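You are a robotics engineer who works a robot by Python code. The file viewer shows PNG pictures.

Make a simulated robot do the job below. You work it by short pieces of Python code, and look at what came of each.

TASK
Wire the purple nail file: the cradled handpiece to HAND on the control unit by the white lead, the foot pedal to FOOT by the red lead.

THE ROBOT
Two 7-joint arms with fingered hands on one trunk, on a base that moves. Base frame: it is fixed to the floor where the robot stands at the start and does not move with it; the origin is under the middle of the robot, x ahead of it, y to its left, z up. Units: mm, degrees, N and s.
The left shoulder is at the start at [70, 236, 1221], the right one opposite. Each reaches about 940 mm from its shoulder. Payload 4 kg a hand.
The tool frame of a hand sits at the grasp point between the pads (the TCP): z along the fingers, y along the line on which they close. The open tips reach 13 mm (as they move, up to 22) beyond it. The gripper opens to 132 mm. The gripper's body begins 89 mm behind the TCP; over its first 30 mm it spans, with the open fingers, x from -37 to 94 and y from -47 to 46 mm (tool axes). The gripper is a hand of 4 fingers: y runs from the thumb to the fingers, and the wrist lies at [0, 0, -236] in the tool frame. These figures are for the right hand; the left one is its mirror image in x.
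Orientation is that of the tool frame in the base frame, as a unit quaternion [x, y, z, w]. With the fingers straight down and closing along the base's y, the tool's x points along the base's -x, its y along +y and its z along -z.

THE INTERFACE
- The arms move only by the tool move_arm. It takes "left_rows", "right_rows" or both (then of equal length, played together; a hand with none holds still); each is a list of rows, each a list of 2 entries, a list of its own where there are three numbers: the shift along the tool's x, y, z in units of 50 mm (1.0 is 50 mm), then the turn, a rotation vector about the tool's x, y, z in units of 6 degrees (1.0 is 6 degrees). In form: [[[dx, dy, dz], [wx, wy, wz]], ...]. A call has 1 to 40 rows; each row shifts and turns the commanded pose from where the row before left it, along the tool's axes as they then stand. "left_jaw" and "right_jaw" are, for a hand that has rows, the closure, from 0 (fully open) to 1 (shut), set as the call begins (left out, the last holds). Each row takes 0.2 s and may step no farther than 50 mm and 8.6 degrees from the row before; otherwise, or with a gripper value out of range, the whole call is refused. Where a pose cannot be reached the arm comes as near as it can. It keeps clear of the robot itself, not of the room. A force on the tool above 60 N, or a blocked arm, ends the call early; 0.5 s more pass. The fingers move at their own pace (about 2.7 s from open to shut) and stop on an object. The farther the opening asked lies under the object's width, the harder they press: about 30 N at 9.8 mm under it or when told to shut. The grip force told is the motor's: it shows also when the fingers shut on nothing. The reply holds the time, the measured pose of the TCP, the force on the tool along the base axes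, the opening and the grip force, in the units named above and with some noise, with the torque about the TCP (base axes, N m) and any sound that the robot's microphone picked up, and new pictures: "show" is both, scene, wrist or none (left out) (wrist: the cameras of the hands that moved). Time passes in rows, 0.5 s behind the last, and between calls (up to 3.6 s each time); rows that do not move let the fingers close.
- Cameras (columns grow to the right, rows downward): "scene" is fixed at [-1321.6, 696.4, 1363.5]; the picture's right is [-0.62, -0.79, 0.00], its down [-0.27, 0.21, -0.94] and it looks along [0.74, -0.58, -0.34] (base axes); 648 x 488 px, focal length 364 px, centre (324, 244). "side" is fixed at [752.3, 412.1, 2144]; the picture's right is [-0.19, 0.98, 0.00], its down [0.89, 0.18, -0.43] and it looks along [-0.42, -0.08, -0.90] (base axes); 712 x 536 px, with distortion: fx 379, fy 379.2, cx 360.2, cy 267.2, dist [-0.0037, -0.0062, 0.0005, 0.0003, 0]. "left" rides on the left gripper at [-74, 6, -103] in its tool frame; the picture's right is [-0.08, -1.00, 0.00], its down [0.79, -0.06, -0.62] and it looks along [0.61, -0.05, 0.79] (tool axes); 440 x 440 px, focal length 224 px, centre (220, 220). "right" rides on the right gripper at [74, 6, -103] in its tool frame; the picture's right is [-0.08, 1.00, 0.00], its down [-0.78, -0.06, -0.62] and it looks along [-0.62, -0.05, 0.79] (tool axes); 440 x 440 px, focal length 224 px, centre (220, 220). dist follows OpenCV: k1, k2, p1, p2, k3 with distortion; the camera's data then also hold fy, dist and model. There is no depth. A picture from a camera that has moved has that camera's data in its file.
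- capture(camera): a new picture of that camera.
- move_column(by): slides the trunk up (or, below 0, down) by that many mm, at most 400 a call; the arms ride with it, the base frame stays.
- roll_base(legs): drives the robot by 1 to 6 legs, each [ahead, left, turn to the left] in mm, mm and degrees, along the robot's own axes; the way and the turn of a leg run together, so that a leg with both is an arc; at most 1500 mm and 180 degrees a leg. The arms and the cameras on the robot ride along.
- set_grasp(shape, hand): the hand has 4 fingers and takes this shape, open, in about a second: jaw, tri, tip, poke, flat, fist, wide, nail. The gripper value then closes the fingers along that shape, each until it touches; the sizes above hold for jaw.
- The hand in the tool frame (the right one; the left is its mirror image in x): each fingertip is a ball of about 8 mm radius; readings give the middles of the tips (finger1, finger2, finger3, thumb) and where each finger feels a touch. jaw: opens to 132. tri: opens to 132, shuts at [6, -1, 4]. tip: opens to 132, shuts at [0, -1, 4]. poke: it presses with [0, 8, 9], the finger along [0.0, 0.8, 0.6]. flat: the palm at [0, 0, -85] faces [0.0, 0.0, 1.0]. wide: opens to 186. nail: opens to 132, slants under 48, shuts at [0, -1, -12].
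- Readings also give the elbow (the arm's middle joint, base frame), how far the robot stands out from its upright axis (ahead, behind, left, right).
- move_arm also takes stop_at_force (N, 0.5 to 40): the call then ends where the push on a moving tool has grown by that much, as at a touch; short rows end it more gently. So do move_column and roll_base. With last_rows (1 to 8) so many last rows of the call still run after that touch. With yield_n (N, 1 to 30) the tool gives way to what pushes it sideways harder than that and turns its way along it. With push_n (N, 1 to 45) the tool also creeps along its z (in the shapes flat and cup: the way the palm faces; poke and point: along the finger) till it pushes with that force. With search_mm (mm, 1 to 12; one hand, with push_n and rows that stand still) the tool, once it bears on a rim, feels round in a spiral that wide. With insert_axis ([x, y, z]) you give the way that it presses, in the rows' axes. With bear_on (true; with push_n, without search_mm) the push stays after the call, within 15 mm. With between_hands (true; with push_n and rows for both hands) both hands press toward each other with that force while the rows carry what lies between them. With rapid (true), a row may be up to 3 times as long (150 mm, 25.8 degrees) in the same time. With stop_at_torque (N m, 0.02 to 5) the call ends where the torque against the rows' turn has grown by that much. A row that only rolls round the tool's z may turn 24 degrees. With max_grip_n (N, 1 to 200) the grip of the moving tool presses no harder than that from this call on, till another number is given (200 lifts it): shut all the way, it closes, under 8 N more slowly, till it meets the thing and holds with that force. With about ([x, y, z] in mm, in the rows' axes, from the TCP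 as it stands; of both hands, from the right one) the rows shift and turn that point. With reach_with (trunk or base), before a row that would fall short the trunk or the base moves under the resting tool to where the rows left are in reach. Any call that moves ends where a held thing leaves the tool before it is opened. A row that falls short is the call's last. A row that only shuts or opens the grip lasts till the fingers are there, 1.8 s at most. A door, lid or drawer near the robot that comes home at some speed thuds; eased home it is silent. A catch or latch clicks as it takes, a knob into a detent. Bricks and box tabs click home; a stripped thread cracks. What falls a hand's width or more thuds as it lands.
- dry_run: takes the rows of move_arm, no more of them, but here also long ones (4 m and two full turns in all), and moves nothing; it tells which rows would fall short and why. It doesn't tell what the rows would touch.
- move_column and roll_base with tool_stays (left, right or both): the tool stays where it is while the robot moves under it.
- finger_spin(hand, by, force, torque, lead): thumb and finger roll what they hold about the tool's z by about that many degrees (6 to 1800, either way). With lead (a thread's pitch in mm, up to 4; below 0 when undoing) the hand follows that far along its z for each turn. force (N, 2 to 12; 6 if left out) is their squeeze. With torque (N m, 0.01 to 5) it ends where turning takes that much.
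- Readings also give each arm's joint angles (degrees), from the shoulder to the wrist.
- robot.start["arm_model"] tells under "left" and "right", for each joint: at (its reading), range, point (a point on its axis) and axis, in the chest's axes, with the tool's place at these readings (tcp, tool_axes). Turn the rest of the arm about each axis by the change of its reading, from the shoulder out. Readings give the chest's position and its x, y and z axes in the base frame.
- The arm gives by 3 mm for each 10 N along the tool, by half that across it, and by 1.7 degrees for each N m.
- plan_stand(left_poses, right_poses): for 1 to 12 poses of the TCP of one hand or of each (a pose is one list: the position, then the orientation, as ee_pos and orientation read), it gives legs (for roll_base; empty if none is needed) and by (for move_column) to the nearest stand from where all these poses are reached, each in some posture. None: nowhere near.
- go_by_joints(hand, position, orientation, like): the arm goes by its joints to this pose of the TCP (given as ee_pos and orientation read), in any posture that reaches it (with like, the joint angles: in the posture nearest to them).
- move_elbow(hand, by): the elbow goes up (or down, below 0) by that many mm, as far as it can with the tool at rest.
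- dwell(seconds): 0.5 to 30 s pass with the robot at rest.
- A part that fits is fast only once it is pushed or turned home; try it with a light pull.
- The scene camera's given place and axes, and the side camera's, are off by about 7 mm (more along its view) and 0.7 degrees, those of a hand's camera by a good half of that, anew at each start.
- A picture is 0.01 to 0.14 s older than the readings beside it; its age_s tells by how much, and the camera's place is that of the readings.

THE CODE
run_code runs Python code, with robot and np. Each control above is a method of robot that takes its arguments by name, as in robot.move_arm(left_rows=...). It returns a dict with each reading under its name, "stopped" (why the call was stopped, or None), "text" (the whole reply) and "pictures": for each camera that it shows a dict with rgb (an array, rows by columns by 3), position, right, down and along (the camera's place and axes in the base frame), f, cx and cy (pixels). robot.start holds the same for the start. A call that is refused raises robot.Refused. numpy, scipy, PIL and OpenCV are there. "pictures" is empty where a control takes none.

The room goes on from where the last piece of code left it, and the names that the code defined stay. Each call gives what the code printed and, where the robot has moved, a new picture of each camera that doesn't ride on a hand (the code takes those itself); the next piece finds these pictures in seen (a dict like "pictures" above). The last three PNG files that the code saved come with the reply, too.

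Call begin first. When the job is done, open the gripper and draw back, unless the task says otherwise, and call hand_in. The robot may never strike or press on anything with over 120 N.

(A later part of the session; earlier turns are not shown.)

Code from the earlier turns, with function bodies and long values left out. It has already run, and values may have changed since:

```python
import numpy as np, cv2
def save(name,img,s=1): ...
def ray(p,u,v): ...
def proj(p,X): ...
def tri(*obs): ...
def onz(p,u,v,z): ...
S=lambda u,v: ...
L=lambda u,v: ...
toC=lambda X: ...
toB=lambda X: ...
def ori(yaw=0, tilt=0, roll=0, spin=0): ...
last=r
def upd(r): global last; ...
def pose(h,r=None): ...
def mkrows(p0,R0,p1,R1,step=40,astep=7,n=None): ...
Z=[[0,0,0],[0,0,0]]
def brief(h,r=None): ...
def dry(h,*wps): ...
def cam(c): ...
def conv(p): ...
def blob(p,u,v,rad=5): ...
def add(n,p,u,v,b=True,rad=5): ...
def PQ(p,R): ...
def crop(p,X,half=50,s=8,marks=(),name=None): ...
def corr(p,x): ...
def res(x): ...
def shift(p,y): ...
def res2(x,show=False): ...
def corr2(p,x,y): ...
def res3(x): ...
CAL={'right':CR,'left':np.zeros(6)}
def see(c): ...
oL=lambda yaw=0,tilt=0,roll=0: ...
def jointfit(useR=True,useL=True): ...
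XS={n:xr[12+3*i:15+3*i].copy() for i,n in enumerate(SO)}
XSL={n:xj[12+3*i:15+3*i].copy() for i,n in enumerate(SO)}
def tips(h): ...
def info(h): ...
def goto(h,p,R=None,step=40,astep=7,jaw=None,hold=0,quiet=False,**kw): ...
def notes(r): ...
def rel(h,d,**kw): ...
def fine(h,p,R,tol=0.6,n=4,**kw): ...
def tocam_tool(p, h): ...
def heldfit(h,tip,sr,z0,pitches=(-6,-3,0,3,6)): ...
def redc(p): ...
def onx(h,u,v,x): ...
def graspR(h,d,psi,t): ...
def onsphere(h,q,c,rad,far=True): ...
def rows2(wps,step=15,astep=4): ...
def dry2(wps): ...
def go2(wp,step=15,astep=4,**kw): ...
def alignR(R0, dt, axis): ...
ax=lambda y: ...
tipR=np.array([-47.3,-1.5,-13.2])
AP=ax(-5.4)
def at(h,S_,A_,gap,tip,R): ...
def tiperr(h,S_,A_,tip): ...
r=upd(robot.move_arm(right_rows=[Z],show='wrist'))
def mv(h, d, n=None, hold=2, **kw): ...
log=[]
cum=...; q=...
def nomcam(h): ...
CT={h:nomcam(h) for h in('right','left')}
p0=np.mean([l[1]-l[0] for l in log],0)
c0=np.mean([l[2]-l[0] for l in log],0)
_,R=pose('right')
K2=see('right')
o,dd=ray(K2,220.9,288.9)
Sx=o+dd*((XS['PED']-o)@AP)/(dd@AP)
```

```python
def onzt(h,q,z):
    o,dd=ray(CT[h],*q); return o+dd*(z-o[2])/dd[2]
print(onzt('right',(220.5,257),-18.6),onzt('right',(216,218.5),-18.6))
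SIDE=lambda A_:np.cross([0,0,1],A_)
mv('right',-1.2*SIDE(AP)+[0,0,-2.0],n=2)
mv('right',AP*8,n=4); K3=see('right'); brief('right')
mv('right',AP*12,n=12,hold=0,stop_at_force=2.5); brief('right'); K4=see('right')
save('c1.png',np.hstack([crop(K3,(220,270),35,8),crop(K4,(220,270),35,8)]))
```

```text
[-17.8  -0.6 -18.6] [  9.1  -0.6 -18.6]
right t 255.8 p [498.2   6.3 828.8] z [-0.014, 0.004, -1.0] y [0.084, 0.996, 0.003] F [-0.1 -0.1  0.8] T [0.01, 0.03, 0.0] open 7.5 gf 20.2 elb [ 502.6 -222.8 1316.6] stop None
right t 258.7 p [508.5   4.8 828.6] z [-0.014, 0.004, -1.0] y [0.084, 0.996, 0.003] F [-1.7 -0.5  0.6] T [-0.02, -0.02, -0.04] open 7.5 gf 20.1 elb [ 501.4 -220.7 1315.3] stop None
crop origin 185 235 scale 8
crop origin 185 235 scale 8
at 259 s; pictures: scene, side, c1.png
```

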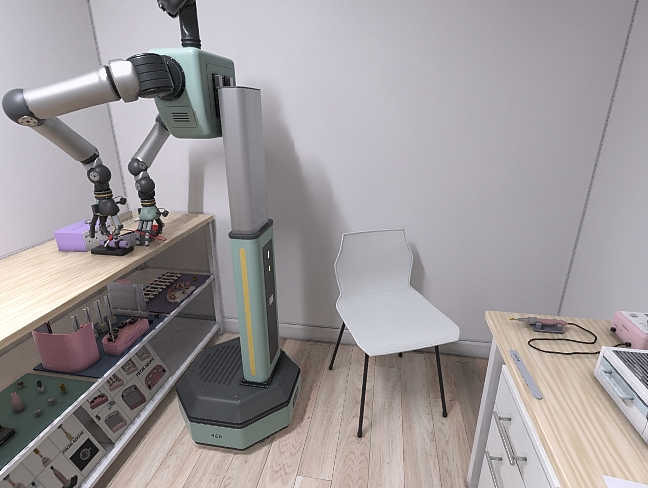

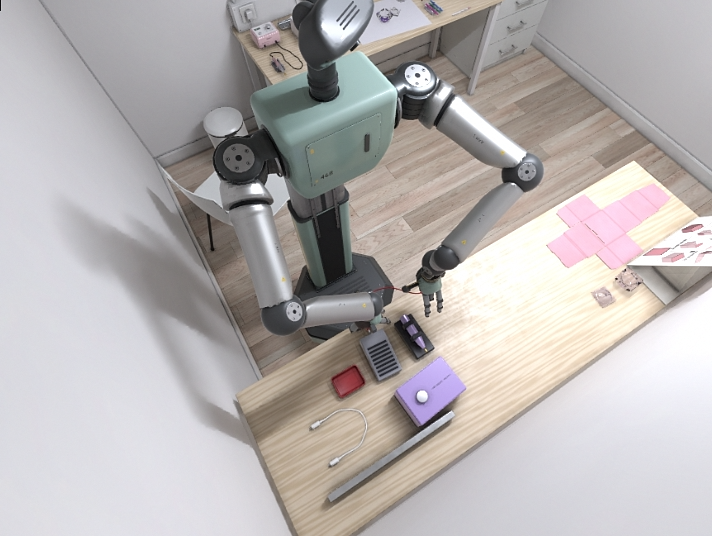

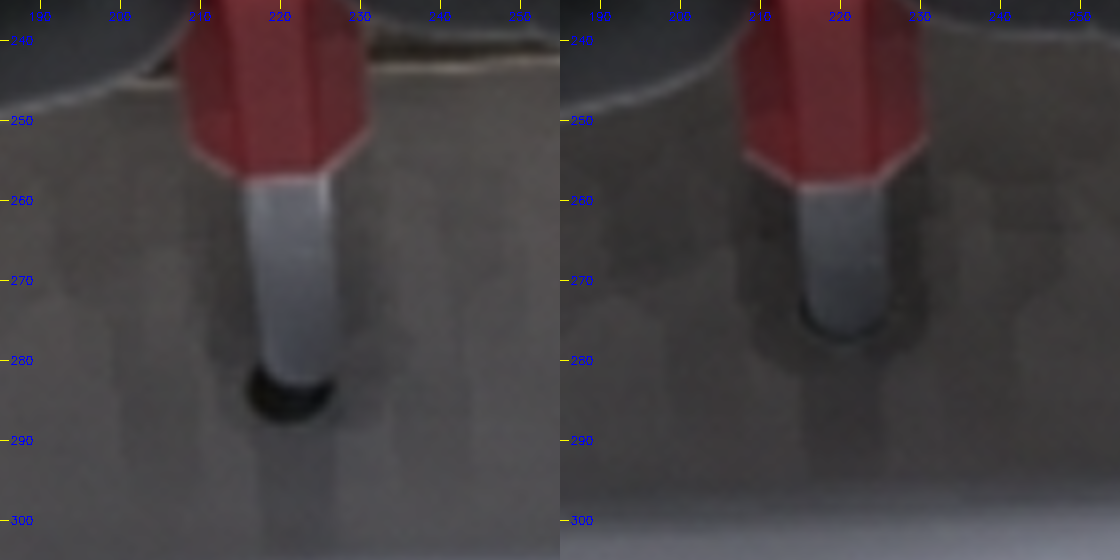

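```python
mv('right',-0.7*SIDE(AP)+[0,0,0.8],n=1)
r=mv('right',AP*25,n=25,hold=0,stop_at_force=6); brief('right'); info('right'); K5=see('right')
r=upd(robot.dwell(seconds=0.8)); brief('right')
crop(K5,(220,250),50,8,name='c1.png'); save('c2.png',K5['rgb'],2)
```

```text
right t 262.7 p [517.5   4.2 828.7] z [-0.011, 0.005, -1.0] y [0.084, 0.996, 0.004] F [ 0.8 -0.3 -0.2] T [0.01, -0.02, 0.05] open 7.5 gf 20.5 elb [ 504.4 -219.5 1318.5] stop stopped in row 14 (right hand): the force on the tool changed by as much as was asked; the commanded pose now lies on the row's line, as far along as the tool got
  tips [[22.4, 78.3, 3.4], [0.2, 10.6, -12.2], [-23.4, 78.5, 4.1], [-0.2, -14.5, -14.3]] touch [None, [-0.1, 6.4, -12.1], None, [0.0, -6.7, -12.7]] []
right t 263.5 p [517.5   4.2 828.7] z [-0.014, 0.004, -1.0] y [0.084, 0.996, 0.003] F [ 0.3 -0.7 -0.8] T [0.03, 0.02, -0.04] open 7.5 gf 20.1 elb [ 504.4 -219.5 1318.5] stop None
crop origin 170 200 scale 8
at 264 s; pictures: scene, side, c1.png, c2.png
```

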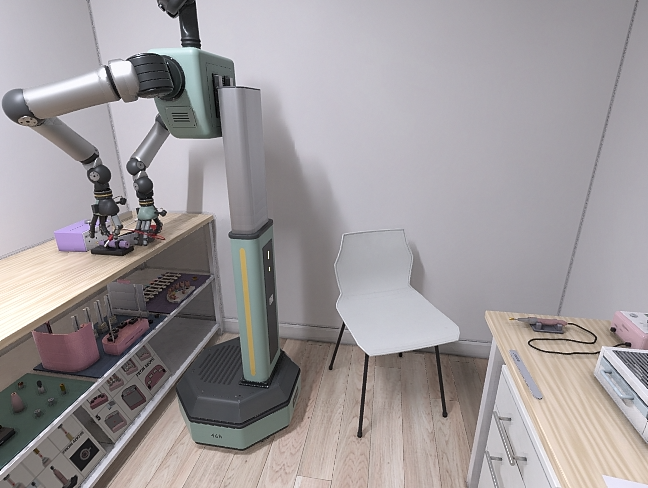

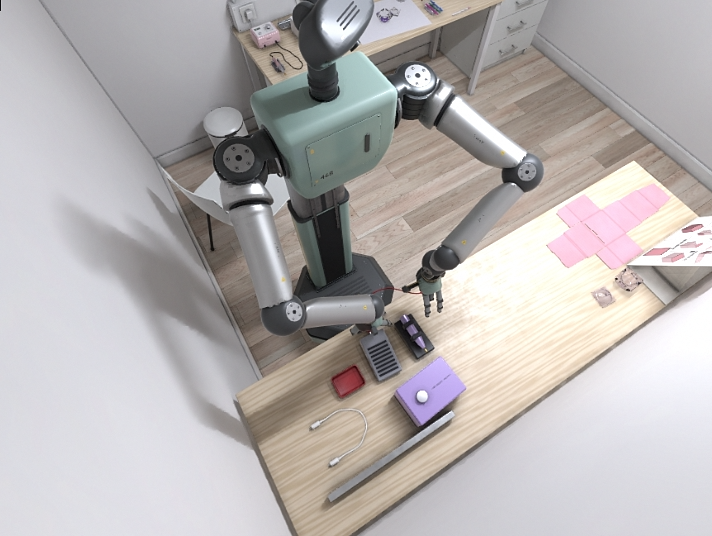

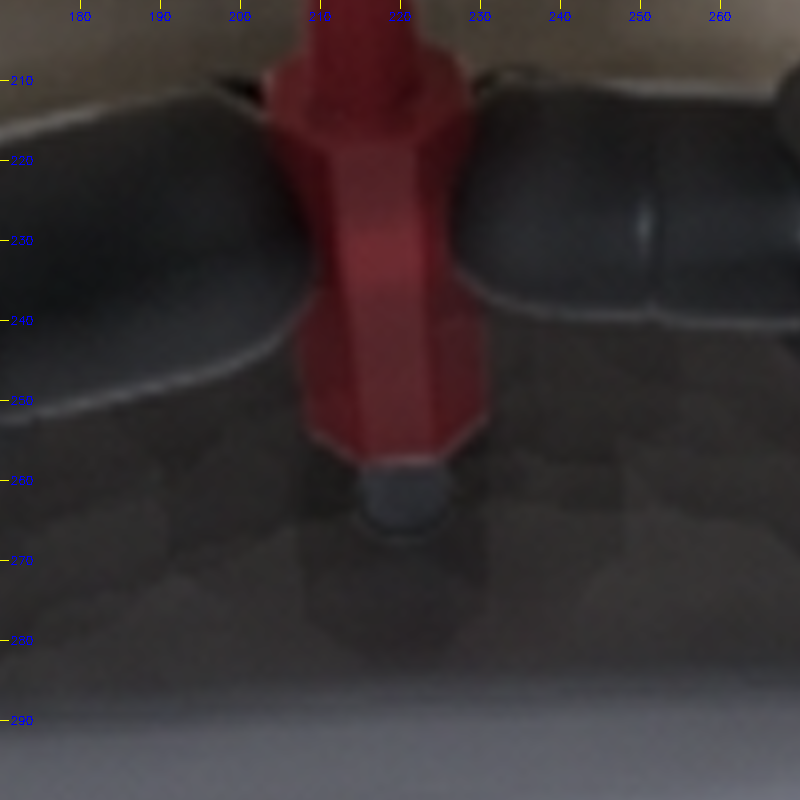

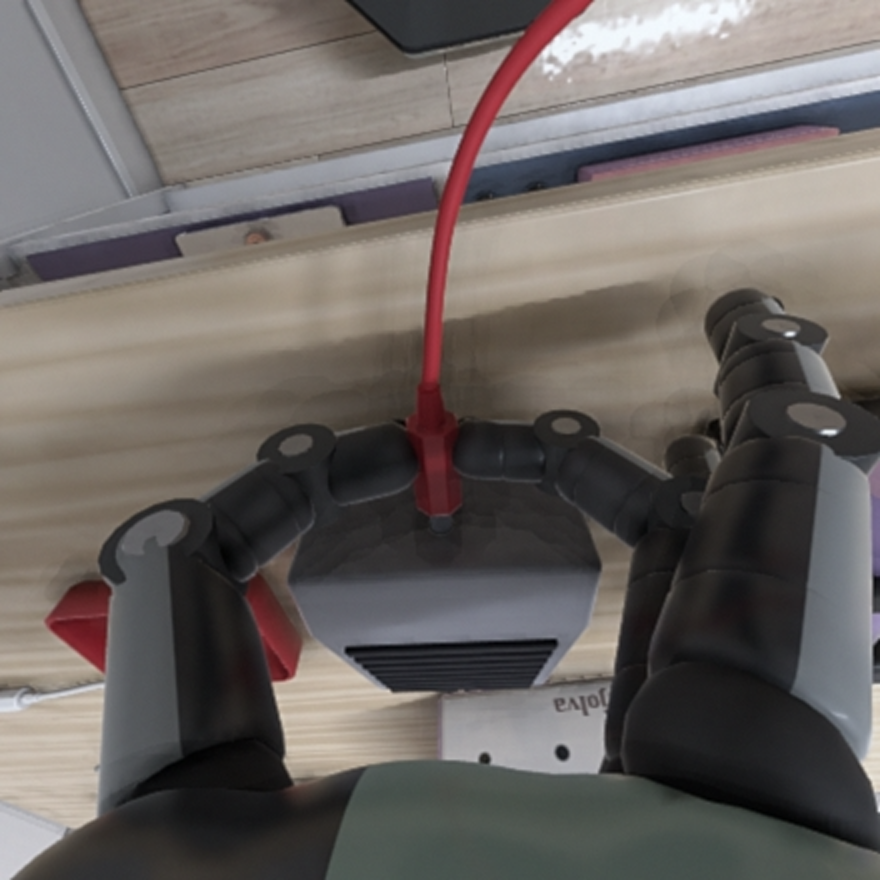

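```python
def push(h,A_,n,step=1.5,lim=16):
    side=SIDE(A_)
    for i in range(n):
        r=mv(h,A_*step,n=1,hold=3); F=toC(r[h+'_wrist_force']); p,R=pose(h)
        print(i,'s',round(p@A_,1),'F along/left/up',np.array([F@A_,F@side,F[2]]),'gf',r[h+'_gripper_force'],'touch',[t for t in (r.get(h+'_touch') or []) if t],r['stopped'])
        if np.linalg.norm(F)>lim or r['stopped']: break
push('right',AP,9)
K6=see('right'); crop(K6,(220,250),50,8,name='c1.png'); save('c2.png',K6['rgb'],2)
```

```text
0 s 515.0 F along/left/up [-2.5  0.4  1.3] gf 19.7 touch [[0.4, 5.4, -11.9], [0.5, -6.9, -12.8]] None
1 s 515.2 F along/left/up [-6.7 -0.7  0. ] gf 20.1 touch [[0.4, 6.0, -11.7], [-0.8, -6.9, -13.2]] None
2 s 515.7 F along/left/up [-6.9  0.8  0.4] gf 20.3 touch [[0.2, 5.7, -12.3], [0.2, -7.0, -12.9]] None
3 s 518.8 F along/left/up [-7.6 -0.   0.3] gf 20.1 touch [[0.4, 5.6, -12.1], [0.1, -7.7, -12.8]] None
4 s 519.2 F along/left/up [-7.3  0.5  0.8] gf 20.1 touch [[-0.4, 5.9, -12.8], [0.1, -6.3, -12.9]] None
5 s 519.8 F along/left/up [-7.3 -0.  -0.3] gf 19.4 touch [[0.4, 6.2, -12.2], [-0.3, -6.5, -13.3]] None
6 s 522.6 F along/left/up [-5.8  0.8  0.6] gf 20.7 touch [[-0.8, 5.4, -12.2], [-0.7, -7.1, -13.0]] None
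7 s 524.9 F along/left/up [-5.  -0.1  2.3] gf 19.7 touch [[0.4, 6.3, -12.8], [0.2, -7.1, -12.7]] None
8 s 525.4 F along/left/up [-5.7 -0.3  0.3] gf 19.5 touch [[0.5, 5.8, -11.2], [-0.4, -7.1, -12.8]] None
crop origin 170 200 scale 8
at 272 s; pictures: scene, side, c1.png, c2.png
```

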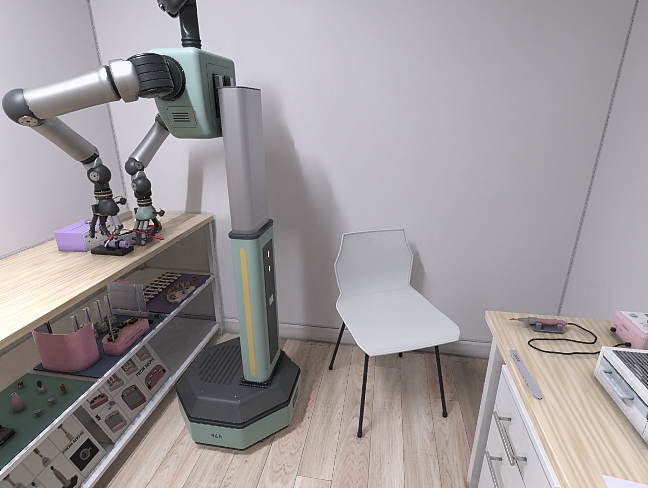

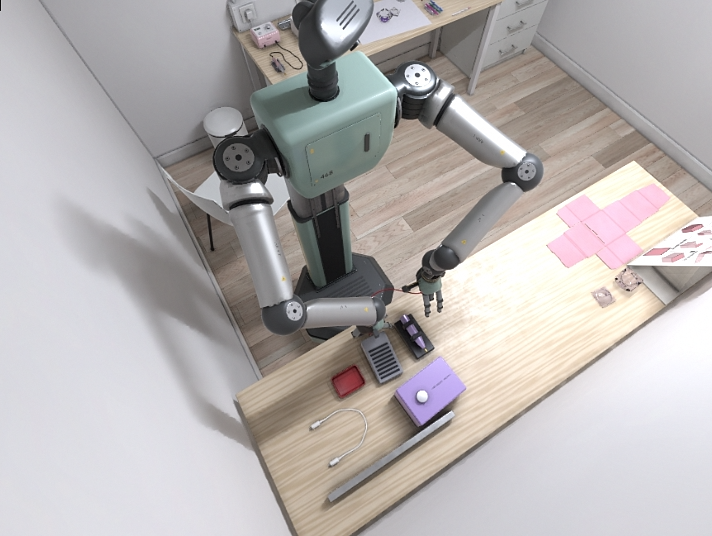

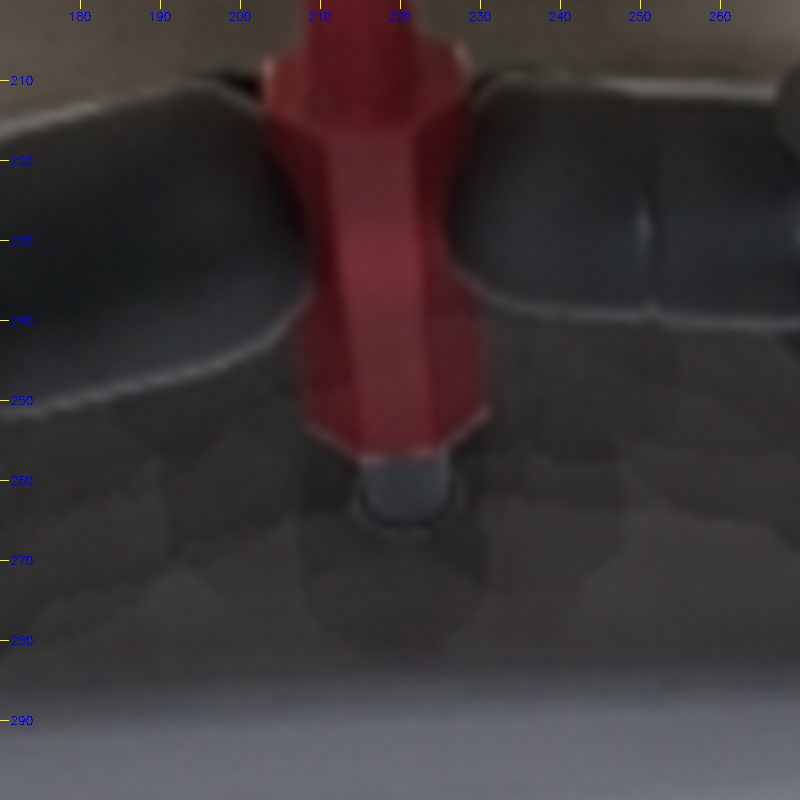

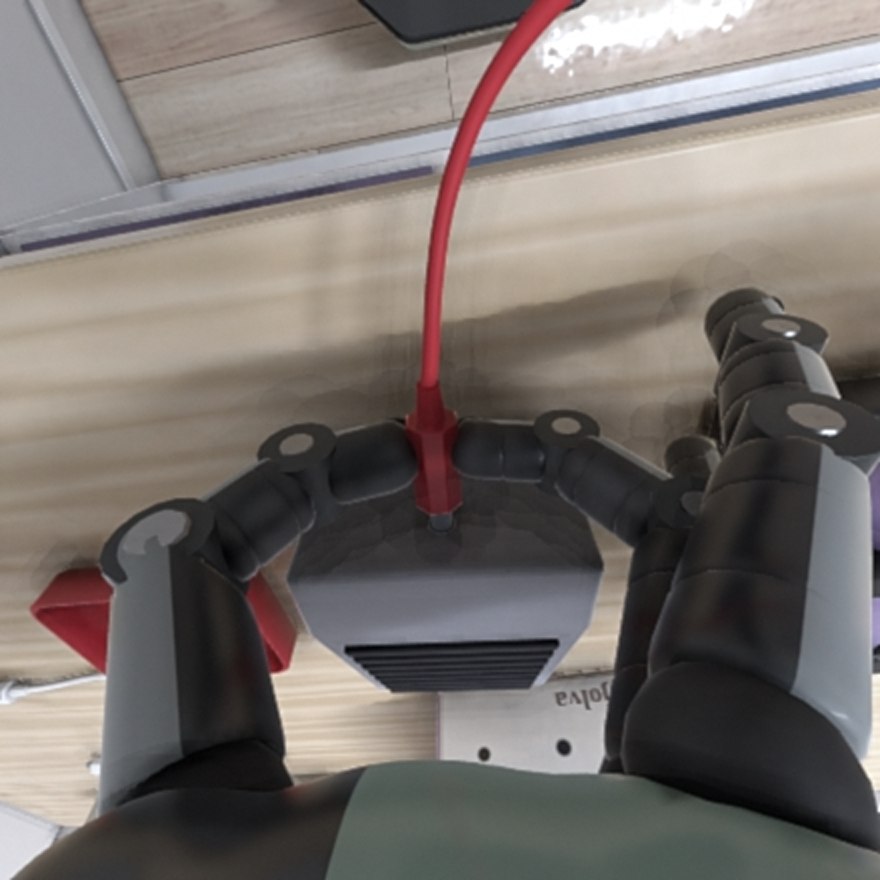

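```python
push('right',-AP,5,step=1.5,lim=9)
K7=see('right'); save('c1.png',np.hstack([crop(K6,(220,270),35,8),crop(K7,(220,270),35,8)]))
```

```text
0 s -525.3 F along/left/up [ 3.7 -1.3  0.1] gf 19.8 touch [[-0.1, 6.4, -12.1], [0.0, -6.7, -12.6]] None
1 s -525.1 F along/left/up [ 0.7  0.1 -0.7] gf 19.8 touch [[-0.6, 5.5, -12.3], [0.2, -7.1, -12.9]] None
2 s -524.6 F along/left/up [-2.5 -0.8 -0.8] gf 19.9 touch [[-0.5, 5.5, -12.4], [-0.6, -7.3, -12.8]] None
3 s -524.4 F along/left/up [-3.5 -1.3 -1.3] gf 20.2 touch [[0.0, 5.5, -12.0], [-0.2, -7.0, -12.8]] None
4 s -522.6 F along/left/up [-3.6 -0.3  0.3] gf 20.5 touch [[0.1, 6.1, -11.2], [-0.2, -7.0, -12.7]] None
crop origin 185 235 scale 8
crop origin 185 235 scale 8
at 276 s; pictures: scene, side, c1.png
```

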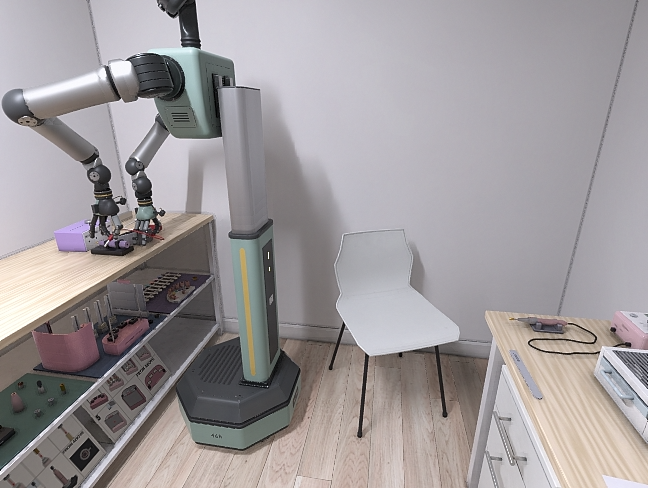

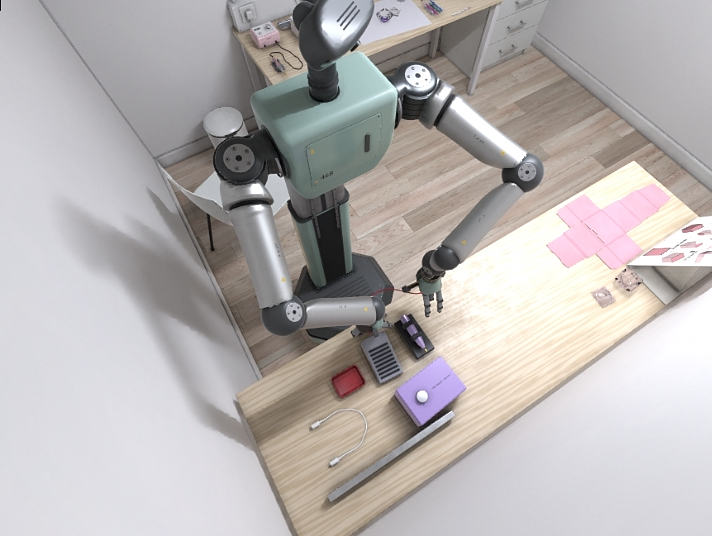

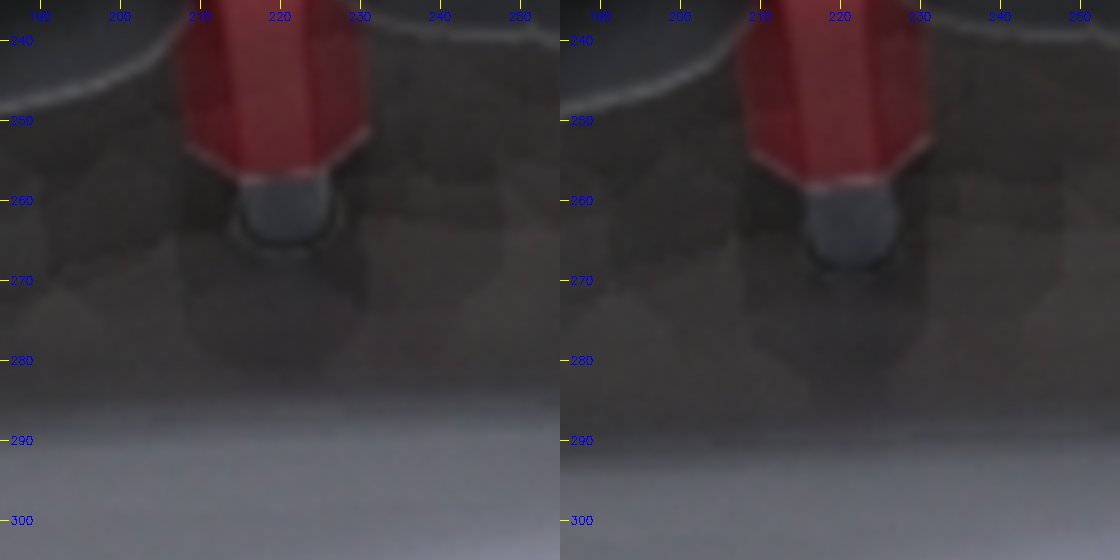

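```python
push('right',AP,7,step=1.3,lim=5.5)
mv('right',-AP*2.0,n=2); brief('right')
r=upd(robot.move_arm(right_rows=[Z]*5,right_jaw=0.8)); brief('right'); info('right')
mv('right',[0,0,25],n=5); K8=see('right')
mv('right',[0,0,75],n=5); K9=see('right'); brief('right')
save('c1.png',np.hstack([K8['rgb'],K9['rgb']]),1.5)
```

```text
0 s 522.8 F along/left/up [ 0.6 -0.9 -0.8] gf 20.3 touch [[-0.3, 5.5, -12.2], [0.5, -7.0, -13.0]] None
1 s 523.0 F along/left/up [-2.2  0.3  0.8] gf 20.3 touch [[0.5, 6.9, -12.1], [0.1, -7.5, -13.0]] None
2 s 524.0 F along/left/up [-3.5  0.5 -0.4] gf 19.5 touch [[0.7, 6.5, -12.2], [0.4, -7.0, -13.1]] None
3 s 524.7 F along/left/up [-4.7  0.4  0.7] gf 19.9 touch [[0.9, 5.6, -11.9], [0.7, -7.4, -13.0]] None
4 s 524.9 F along/left/up [-5.7  0.1 -0.4] gf 19.9 touch [[-0.1, 6.6, -12.6], [-0.4, -6.5, -13.7]] None
right t 281.6 p [527.2   2.8 829.3] z [-0.014, 0.004, -1.0] y [0.082, 0.997, 0.003] F [-1.5 -0.8  0. ] T [0.01, -0.02, -0.03] open 7.3 gf 19.9 elb [ 501.9 -220.2 1315.9] stop None
right t 283.8 p [527.3   2.9 829.4] z [-0.016, 0.003, -1.0] y [0.082, 0.997, 0.001] F [ 1.  -0.9 -0.8] T [-0.0, 0.01, -0.02] open 27.5 gf 0.1 elb [ 501.9 -220.2 1315.9] stop None
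  tips [[22.3, 102.0, -12.2], [0.0, 22.2, -11.1], [-22.4, 102.1, -12.1], [-0.8, -23.1, -13.4]] touch None []
right t 287.2 p [527.2   0.7 929.5] z [-0.016, 0.003, -1.0] y [0.082, 0.997, 0.001] F [ 0.9 -0.1  0.7] T [0.01, 0.03, 0.0] open 27.5 gf 0.0 elb [ 516.6 -247.8 1379.1] stop None
at 287 s; pictures: scene, side, c1.png
```

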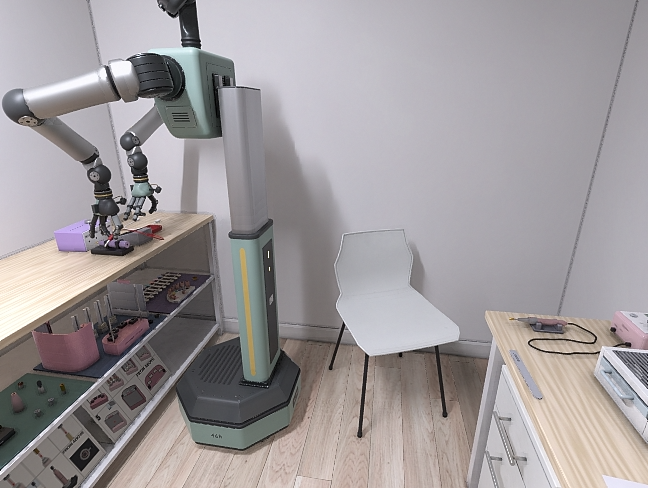

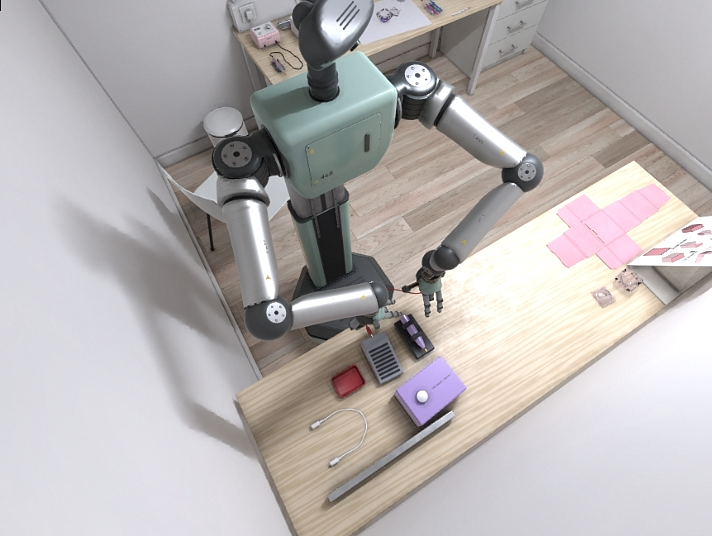

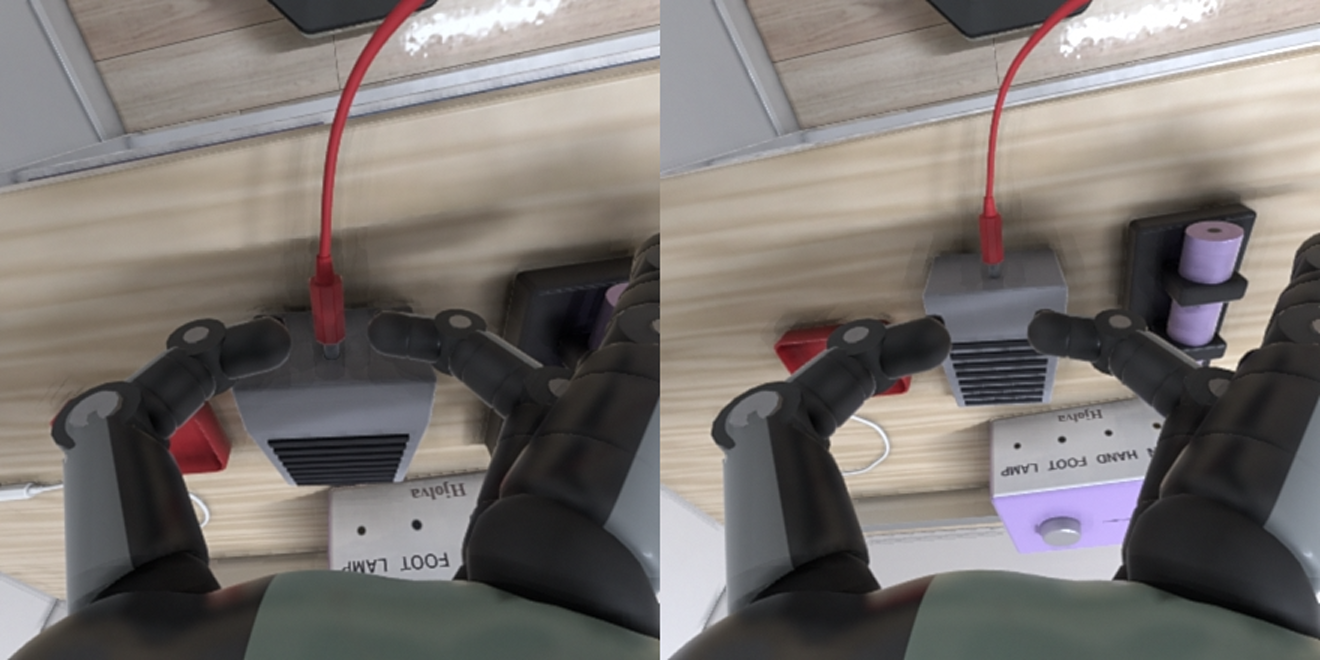

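```python
goto('right',[600,-130,1000],ori(20,5),step=25)
goto('right',[660,-170,930],ori(65,20),step=25,hold=2); print(last['stands out'])
pc=np.array([0,-.5,3.6])
J=see('left'); crop(J,(215,210),30,10,name='c1.png')
tipL=onsphere('left',(213.5,227.5),pc,51.5); srL=onsphere('left',(214.2,193),pc,16,False)
dL=(tipL-srL)/np.linalg.norm(tipL-srL); print(tipL,srL,np.round(dL,3).tolist())
AU=ax(4.45)
RF=lambda roll: alignR(oL(4.45,35,roll),dL,AU)
dry('left',([560,150,960],oL(45,20)),([640,60,930],oL(15,35,-14)),(at('left',XS['FOOT'],AU,12,tipL,RF(-14))+[0,0,30],RF(-14)),(at('left',XS['FOOT'],AU,12,tipL,RF(-14)),RF(-14)),(at('left',XS['FOOT'],AU,-30,tipL,RF(-4)),RF(-4)))
save('c2.png',see('right')['rgb'],2)
```

```text
right t 289.2 p [ 600.7 -126.2  999.1] z [0.08, 0.035, -0.996] y [-0.345, 0.939, 0.005] F [ 0.6  0.1 -0.4] T [0.01, -0.01, -0.03] open 27.5 gf 0.1 elb [ 469.5 -359.4 1454.2] stop None
right t 291.7 p [ 661.4 -171.9  932.6] z [0.151, 0.302, -0.941] y [-0.906, 0.424, -0.009] F [ 0.2 -0.4 -0.4] T [0.03, -0.01, 0.0] open 27.5 gf 0.1 elb [ 433.9 -393.8 1411.4] stop None
[602.0, 288.0, 450.0, 567.0]
crop origin 185 180 scale 10
[43.7 -1.3 30.8] [-11.3   1.   -7.7] [0.819, -0.034, 0.573]
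every row is in reach
left fingertips at the last pose, as now bent (base frame): [[552.0, 443.0, 832.0], [519.0, 504.0, 840.0], [578.0, 471.0, 858.0], [501.0, 522.0, 839.0]]
at 292 s; pictures: scene, side, c1.png, c2.png
```

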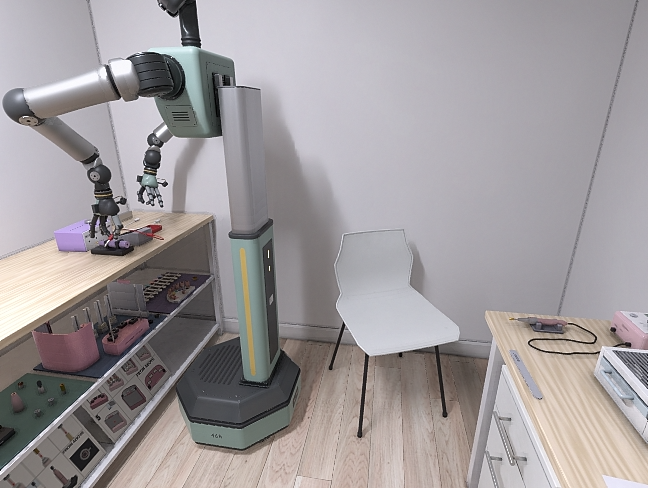

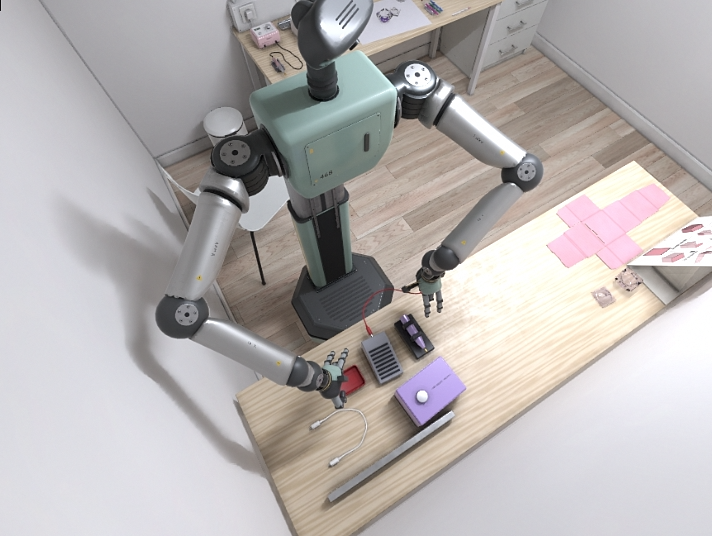

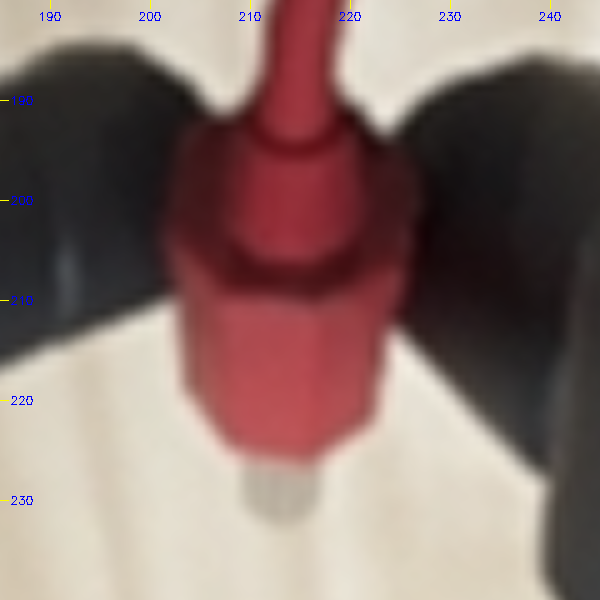

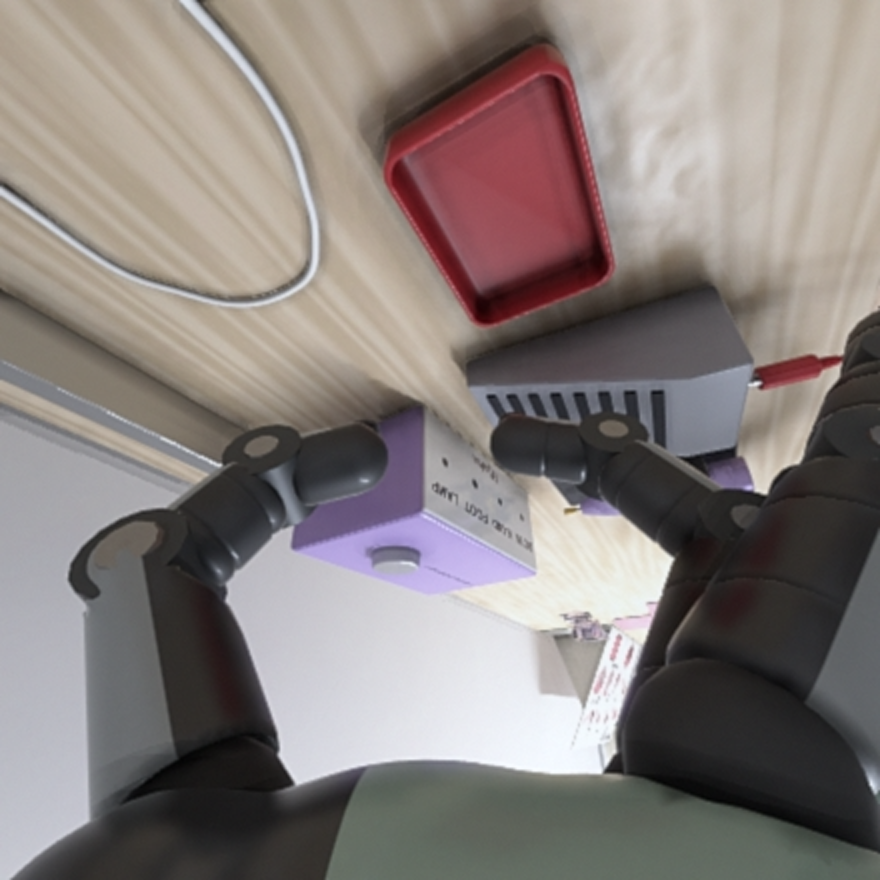

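```python
goto('right',[670,-165,945],ori(55,12),step=15,hold=1); print(last['stands out'])
r=upd(robot.set_grasp(shape='tip',hand='right'))
tipL=onsphere('left',(213.1,228.5),pc,51.5); srL=onsphere('left',(214.5,192),pc,16,False)
dL=(tipL-srL)/np.linalg.norm(tipL-srL); print(tipL,srL,np.round(dL,3).tolist())
goto('left',[560,150,960],oL(45,20),step=12,astep=4)
goto('left',[640,60,930],oL(15,35,-14),step=12,astep=4); info('left')
goto('left',at('left',XS['FOOT'],AU,14,tipL,RF(-14))+[0,0,30],RF(-14),step=8,astep=3,hold=3); info('left')
M1=see('left'); M2=see('right'); save('c1.png',M1['rgb'],2); save('c2.png',M2['rgb'],2)
```

```text
right t 292.7 p [ 669.5 -164.6  944. ] z [0.113, 0.176, -0.978] y [-0.818, 0.575, 0.009] F [0.5 0.2 0.7] T [0.02, -0.03, 0.01] open 27.5 gf 0.0 elb [ 455.4 -368.7 1417. ] stop None
[607.0, 288.0, 450.0, 546.0]
[44.2 -1.  30.1] [-11.6   0.9  -7.3] [0.831, -0.028, 0.556]
left t 296.9 p [560.7 149.8 960.5] z [0.242, 0.244, -0.939] y [0.709, -0.705, -0.0] F [-0.6  0.7 -0.7] T [0.05, 0.02, 0.0] open 9.9 gf 20.0 elb [ 539.5  306.6 1406.5] stop None
left t 299.6 p [638.7  61.2 929.3] z [0.607, -0.045, -0.793] y [0.252, -0.936, 0.246] F [ 0.3  0.7 -0.4] T [0.01, -0.02, 0.01] open 9.9 gf 20.0 elb [ 533.1  290.9 1372.4] stop None
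  tips [[-22.8, 76.7, 3.3], [0.6, 10.4, 4.8], [23.2, 77.1, 2.9], [0.1, -14.1, 3.4]] touch [None, [-0.5, 6.4, 3.9], None, [0.4, -6.9, 1.4]] []
left t 302.3 p [677.9  28.7 870.3] z [0.571, -0.173, -0.803] y [0.044, -0.97, 0.24] F [-0.5  0.  -0.2] T [0.01, -0.05, 0.01] open 9.9 gf 19.8 elb [ 515.3  312.8 1323.1] stop None
  tips [[-22.8, 76.7, 3.3], [0.6, 10.4, 4.8], [23.2, 77.1, 2.9], [0.1, -14.1, 3.4]] touch [None, [0.5, 6.0, 4.2], None, [-0.1, -6.5, 2.2]] []
at 302 s; pictures: scene, side, c1.png, c2.png
```

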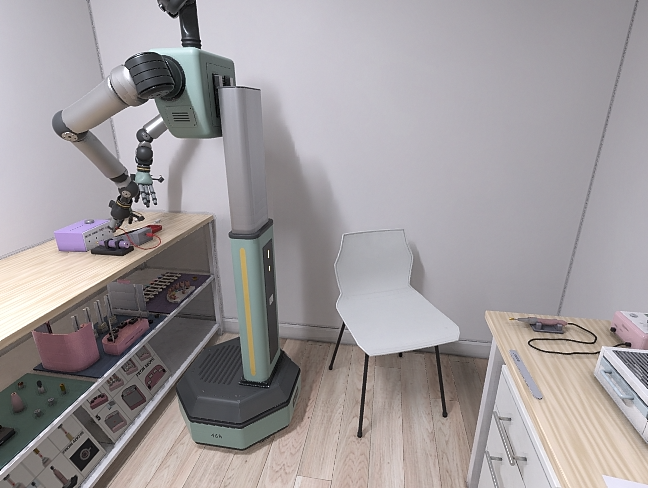

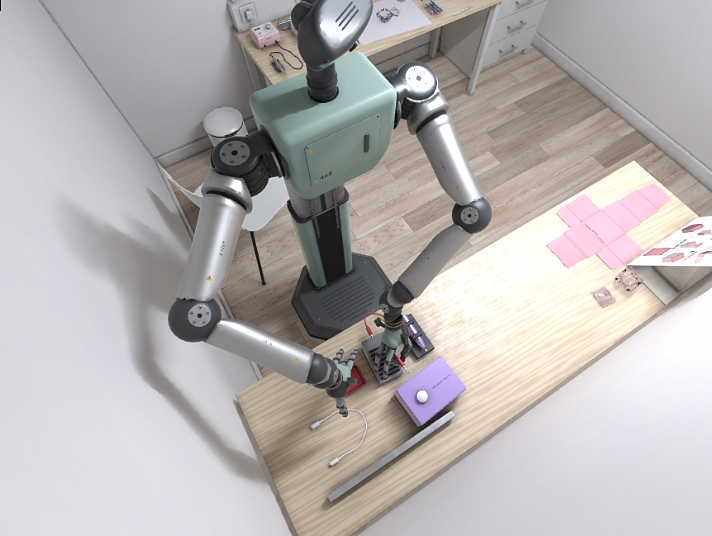

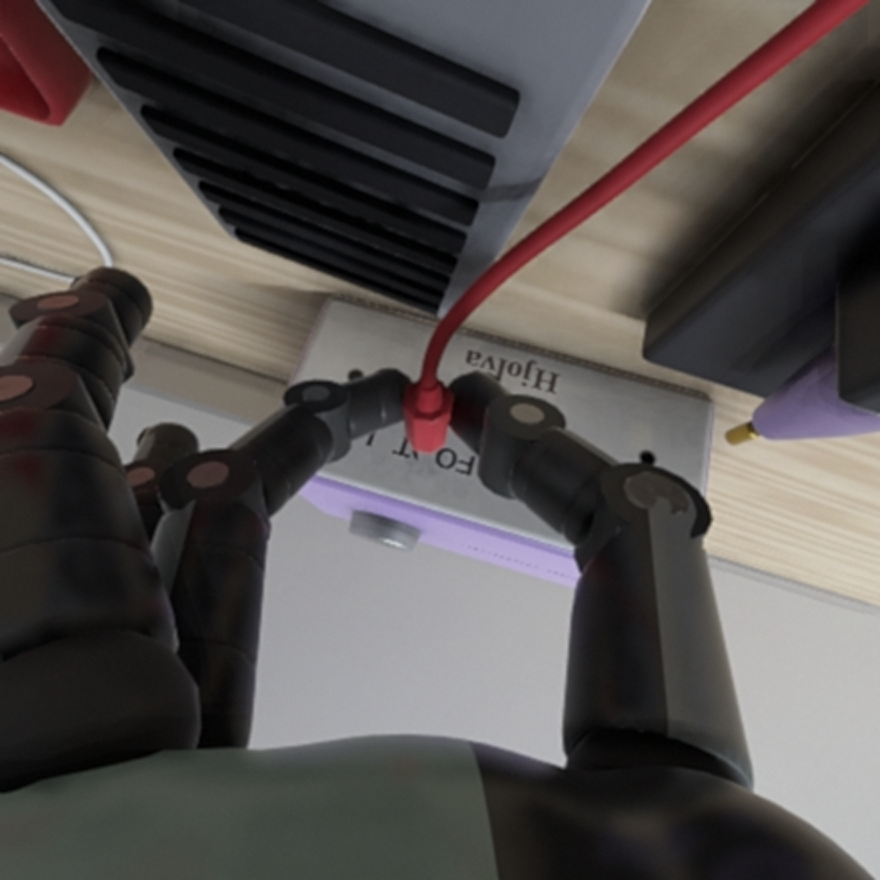

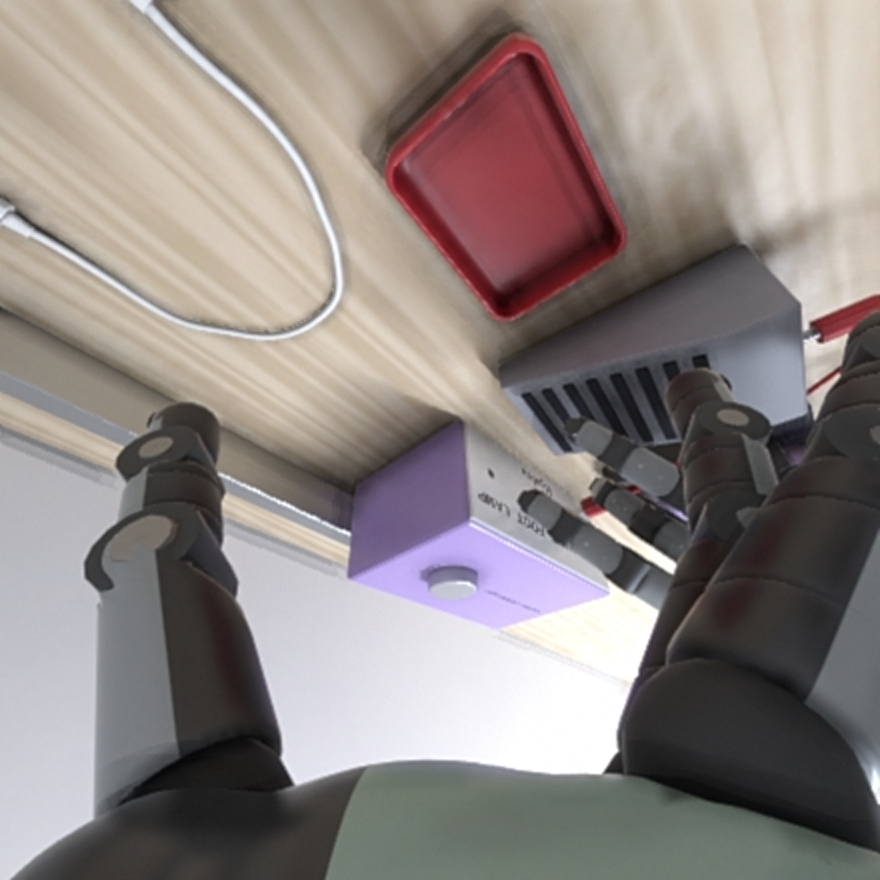

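```python
mv('left',AU*5,n=2)
mv('left',[0,0,-27],n=14,hold=0,stop_at_force=3); brief('left')
r=upd(robot.dwell(seconds=0.5))
tiperr('left',XS['FOOT'],AU,tipL)
M1=see('left'); M2=see('right')
p,R=pose('left')
crop(M1,(213,228),40,10,marks=[XSL['FOOT'],XS['FOOT']],name='c1.png'); save('c2.png',M1['rgb'],2); crop(M2,XS['FOOT'],50,8,name='c3.png');
```

```text
left t 306.3 p [683.5  30.2 845.5] z [0.568, -0.175, -0.804] y [0.042, -0.97, 0.24] F [0.5 0.7 0.8] T [0.01, 0.01, 0.0] open 9.9 gf 20.1 elb [ 503.6  312.  1297.7] stop None
  tip along/left/up [-7.  -0.7  3.1]
crop origin 173 188 scale 10
crop origin 214 197 scale 8
at 307 s; pictures: scene, side, c1.png, c2.png, c3.png
```

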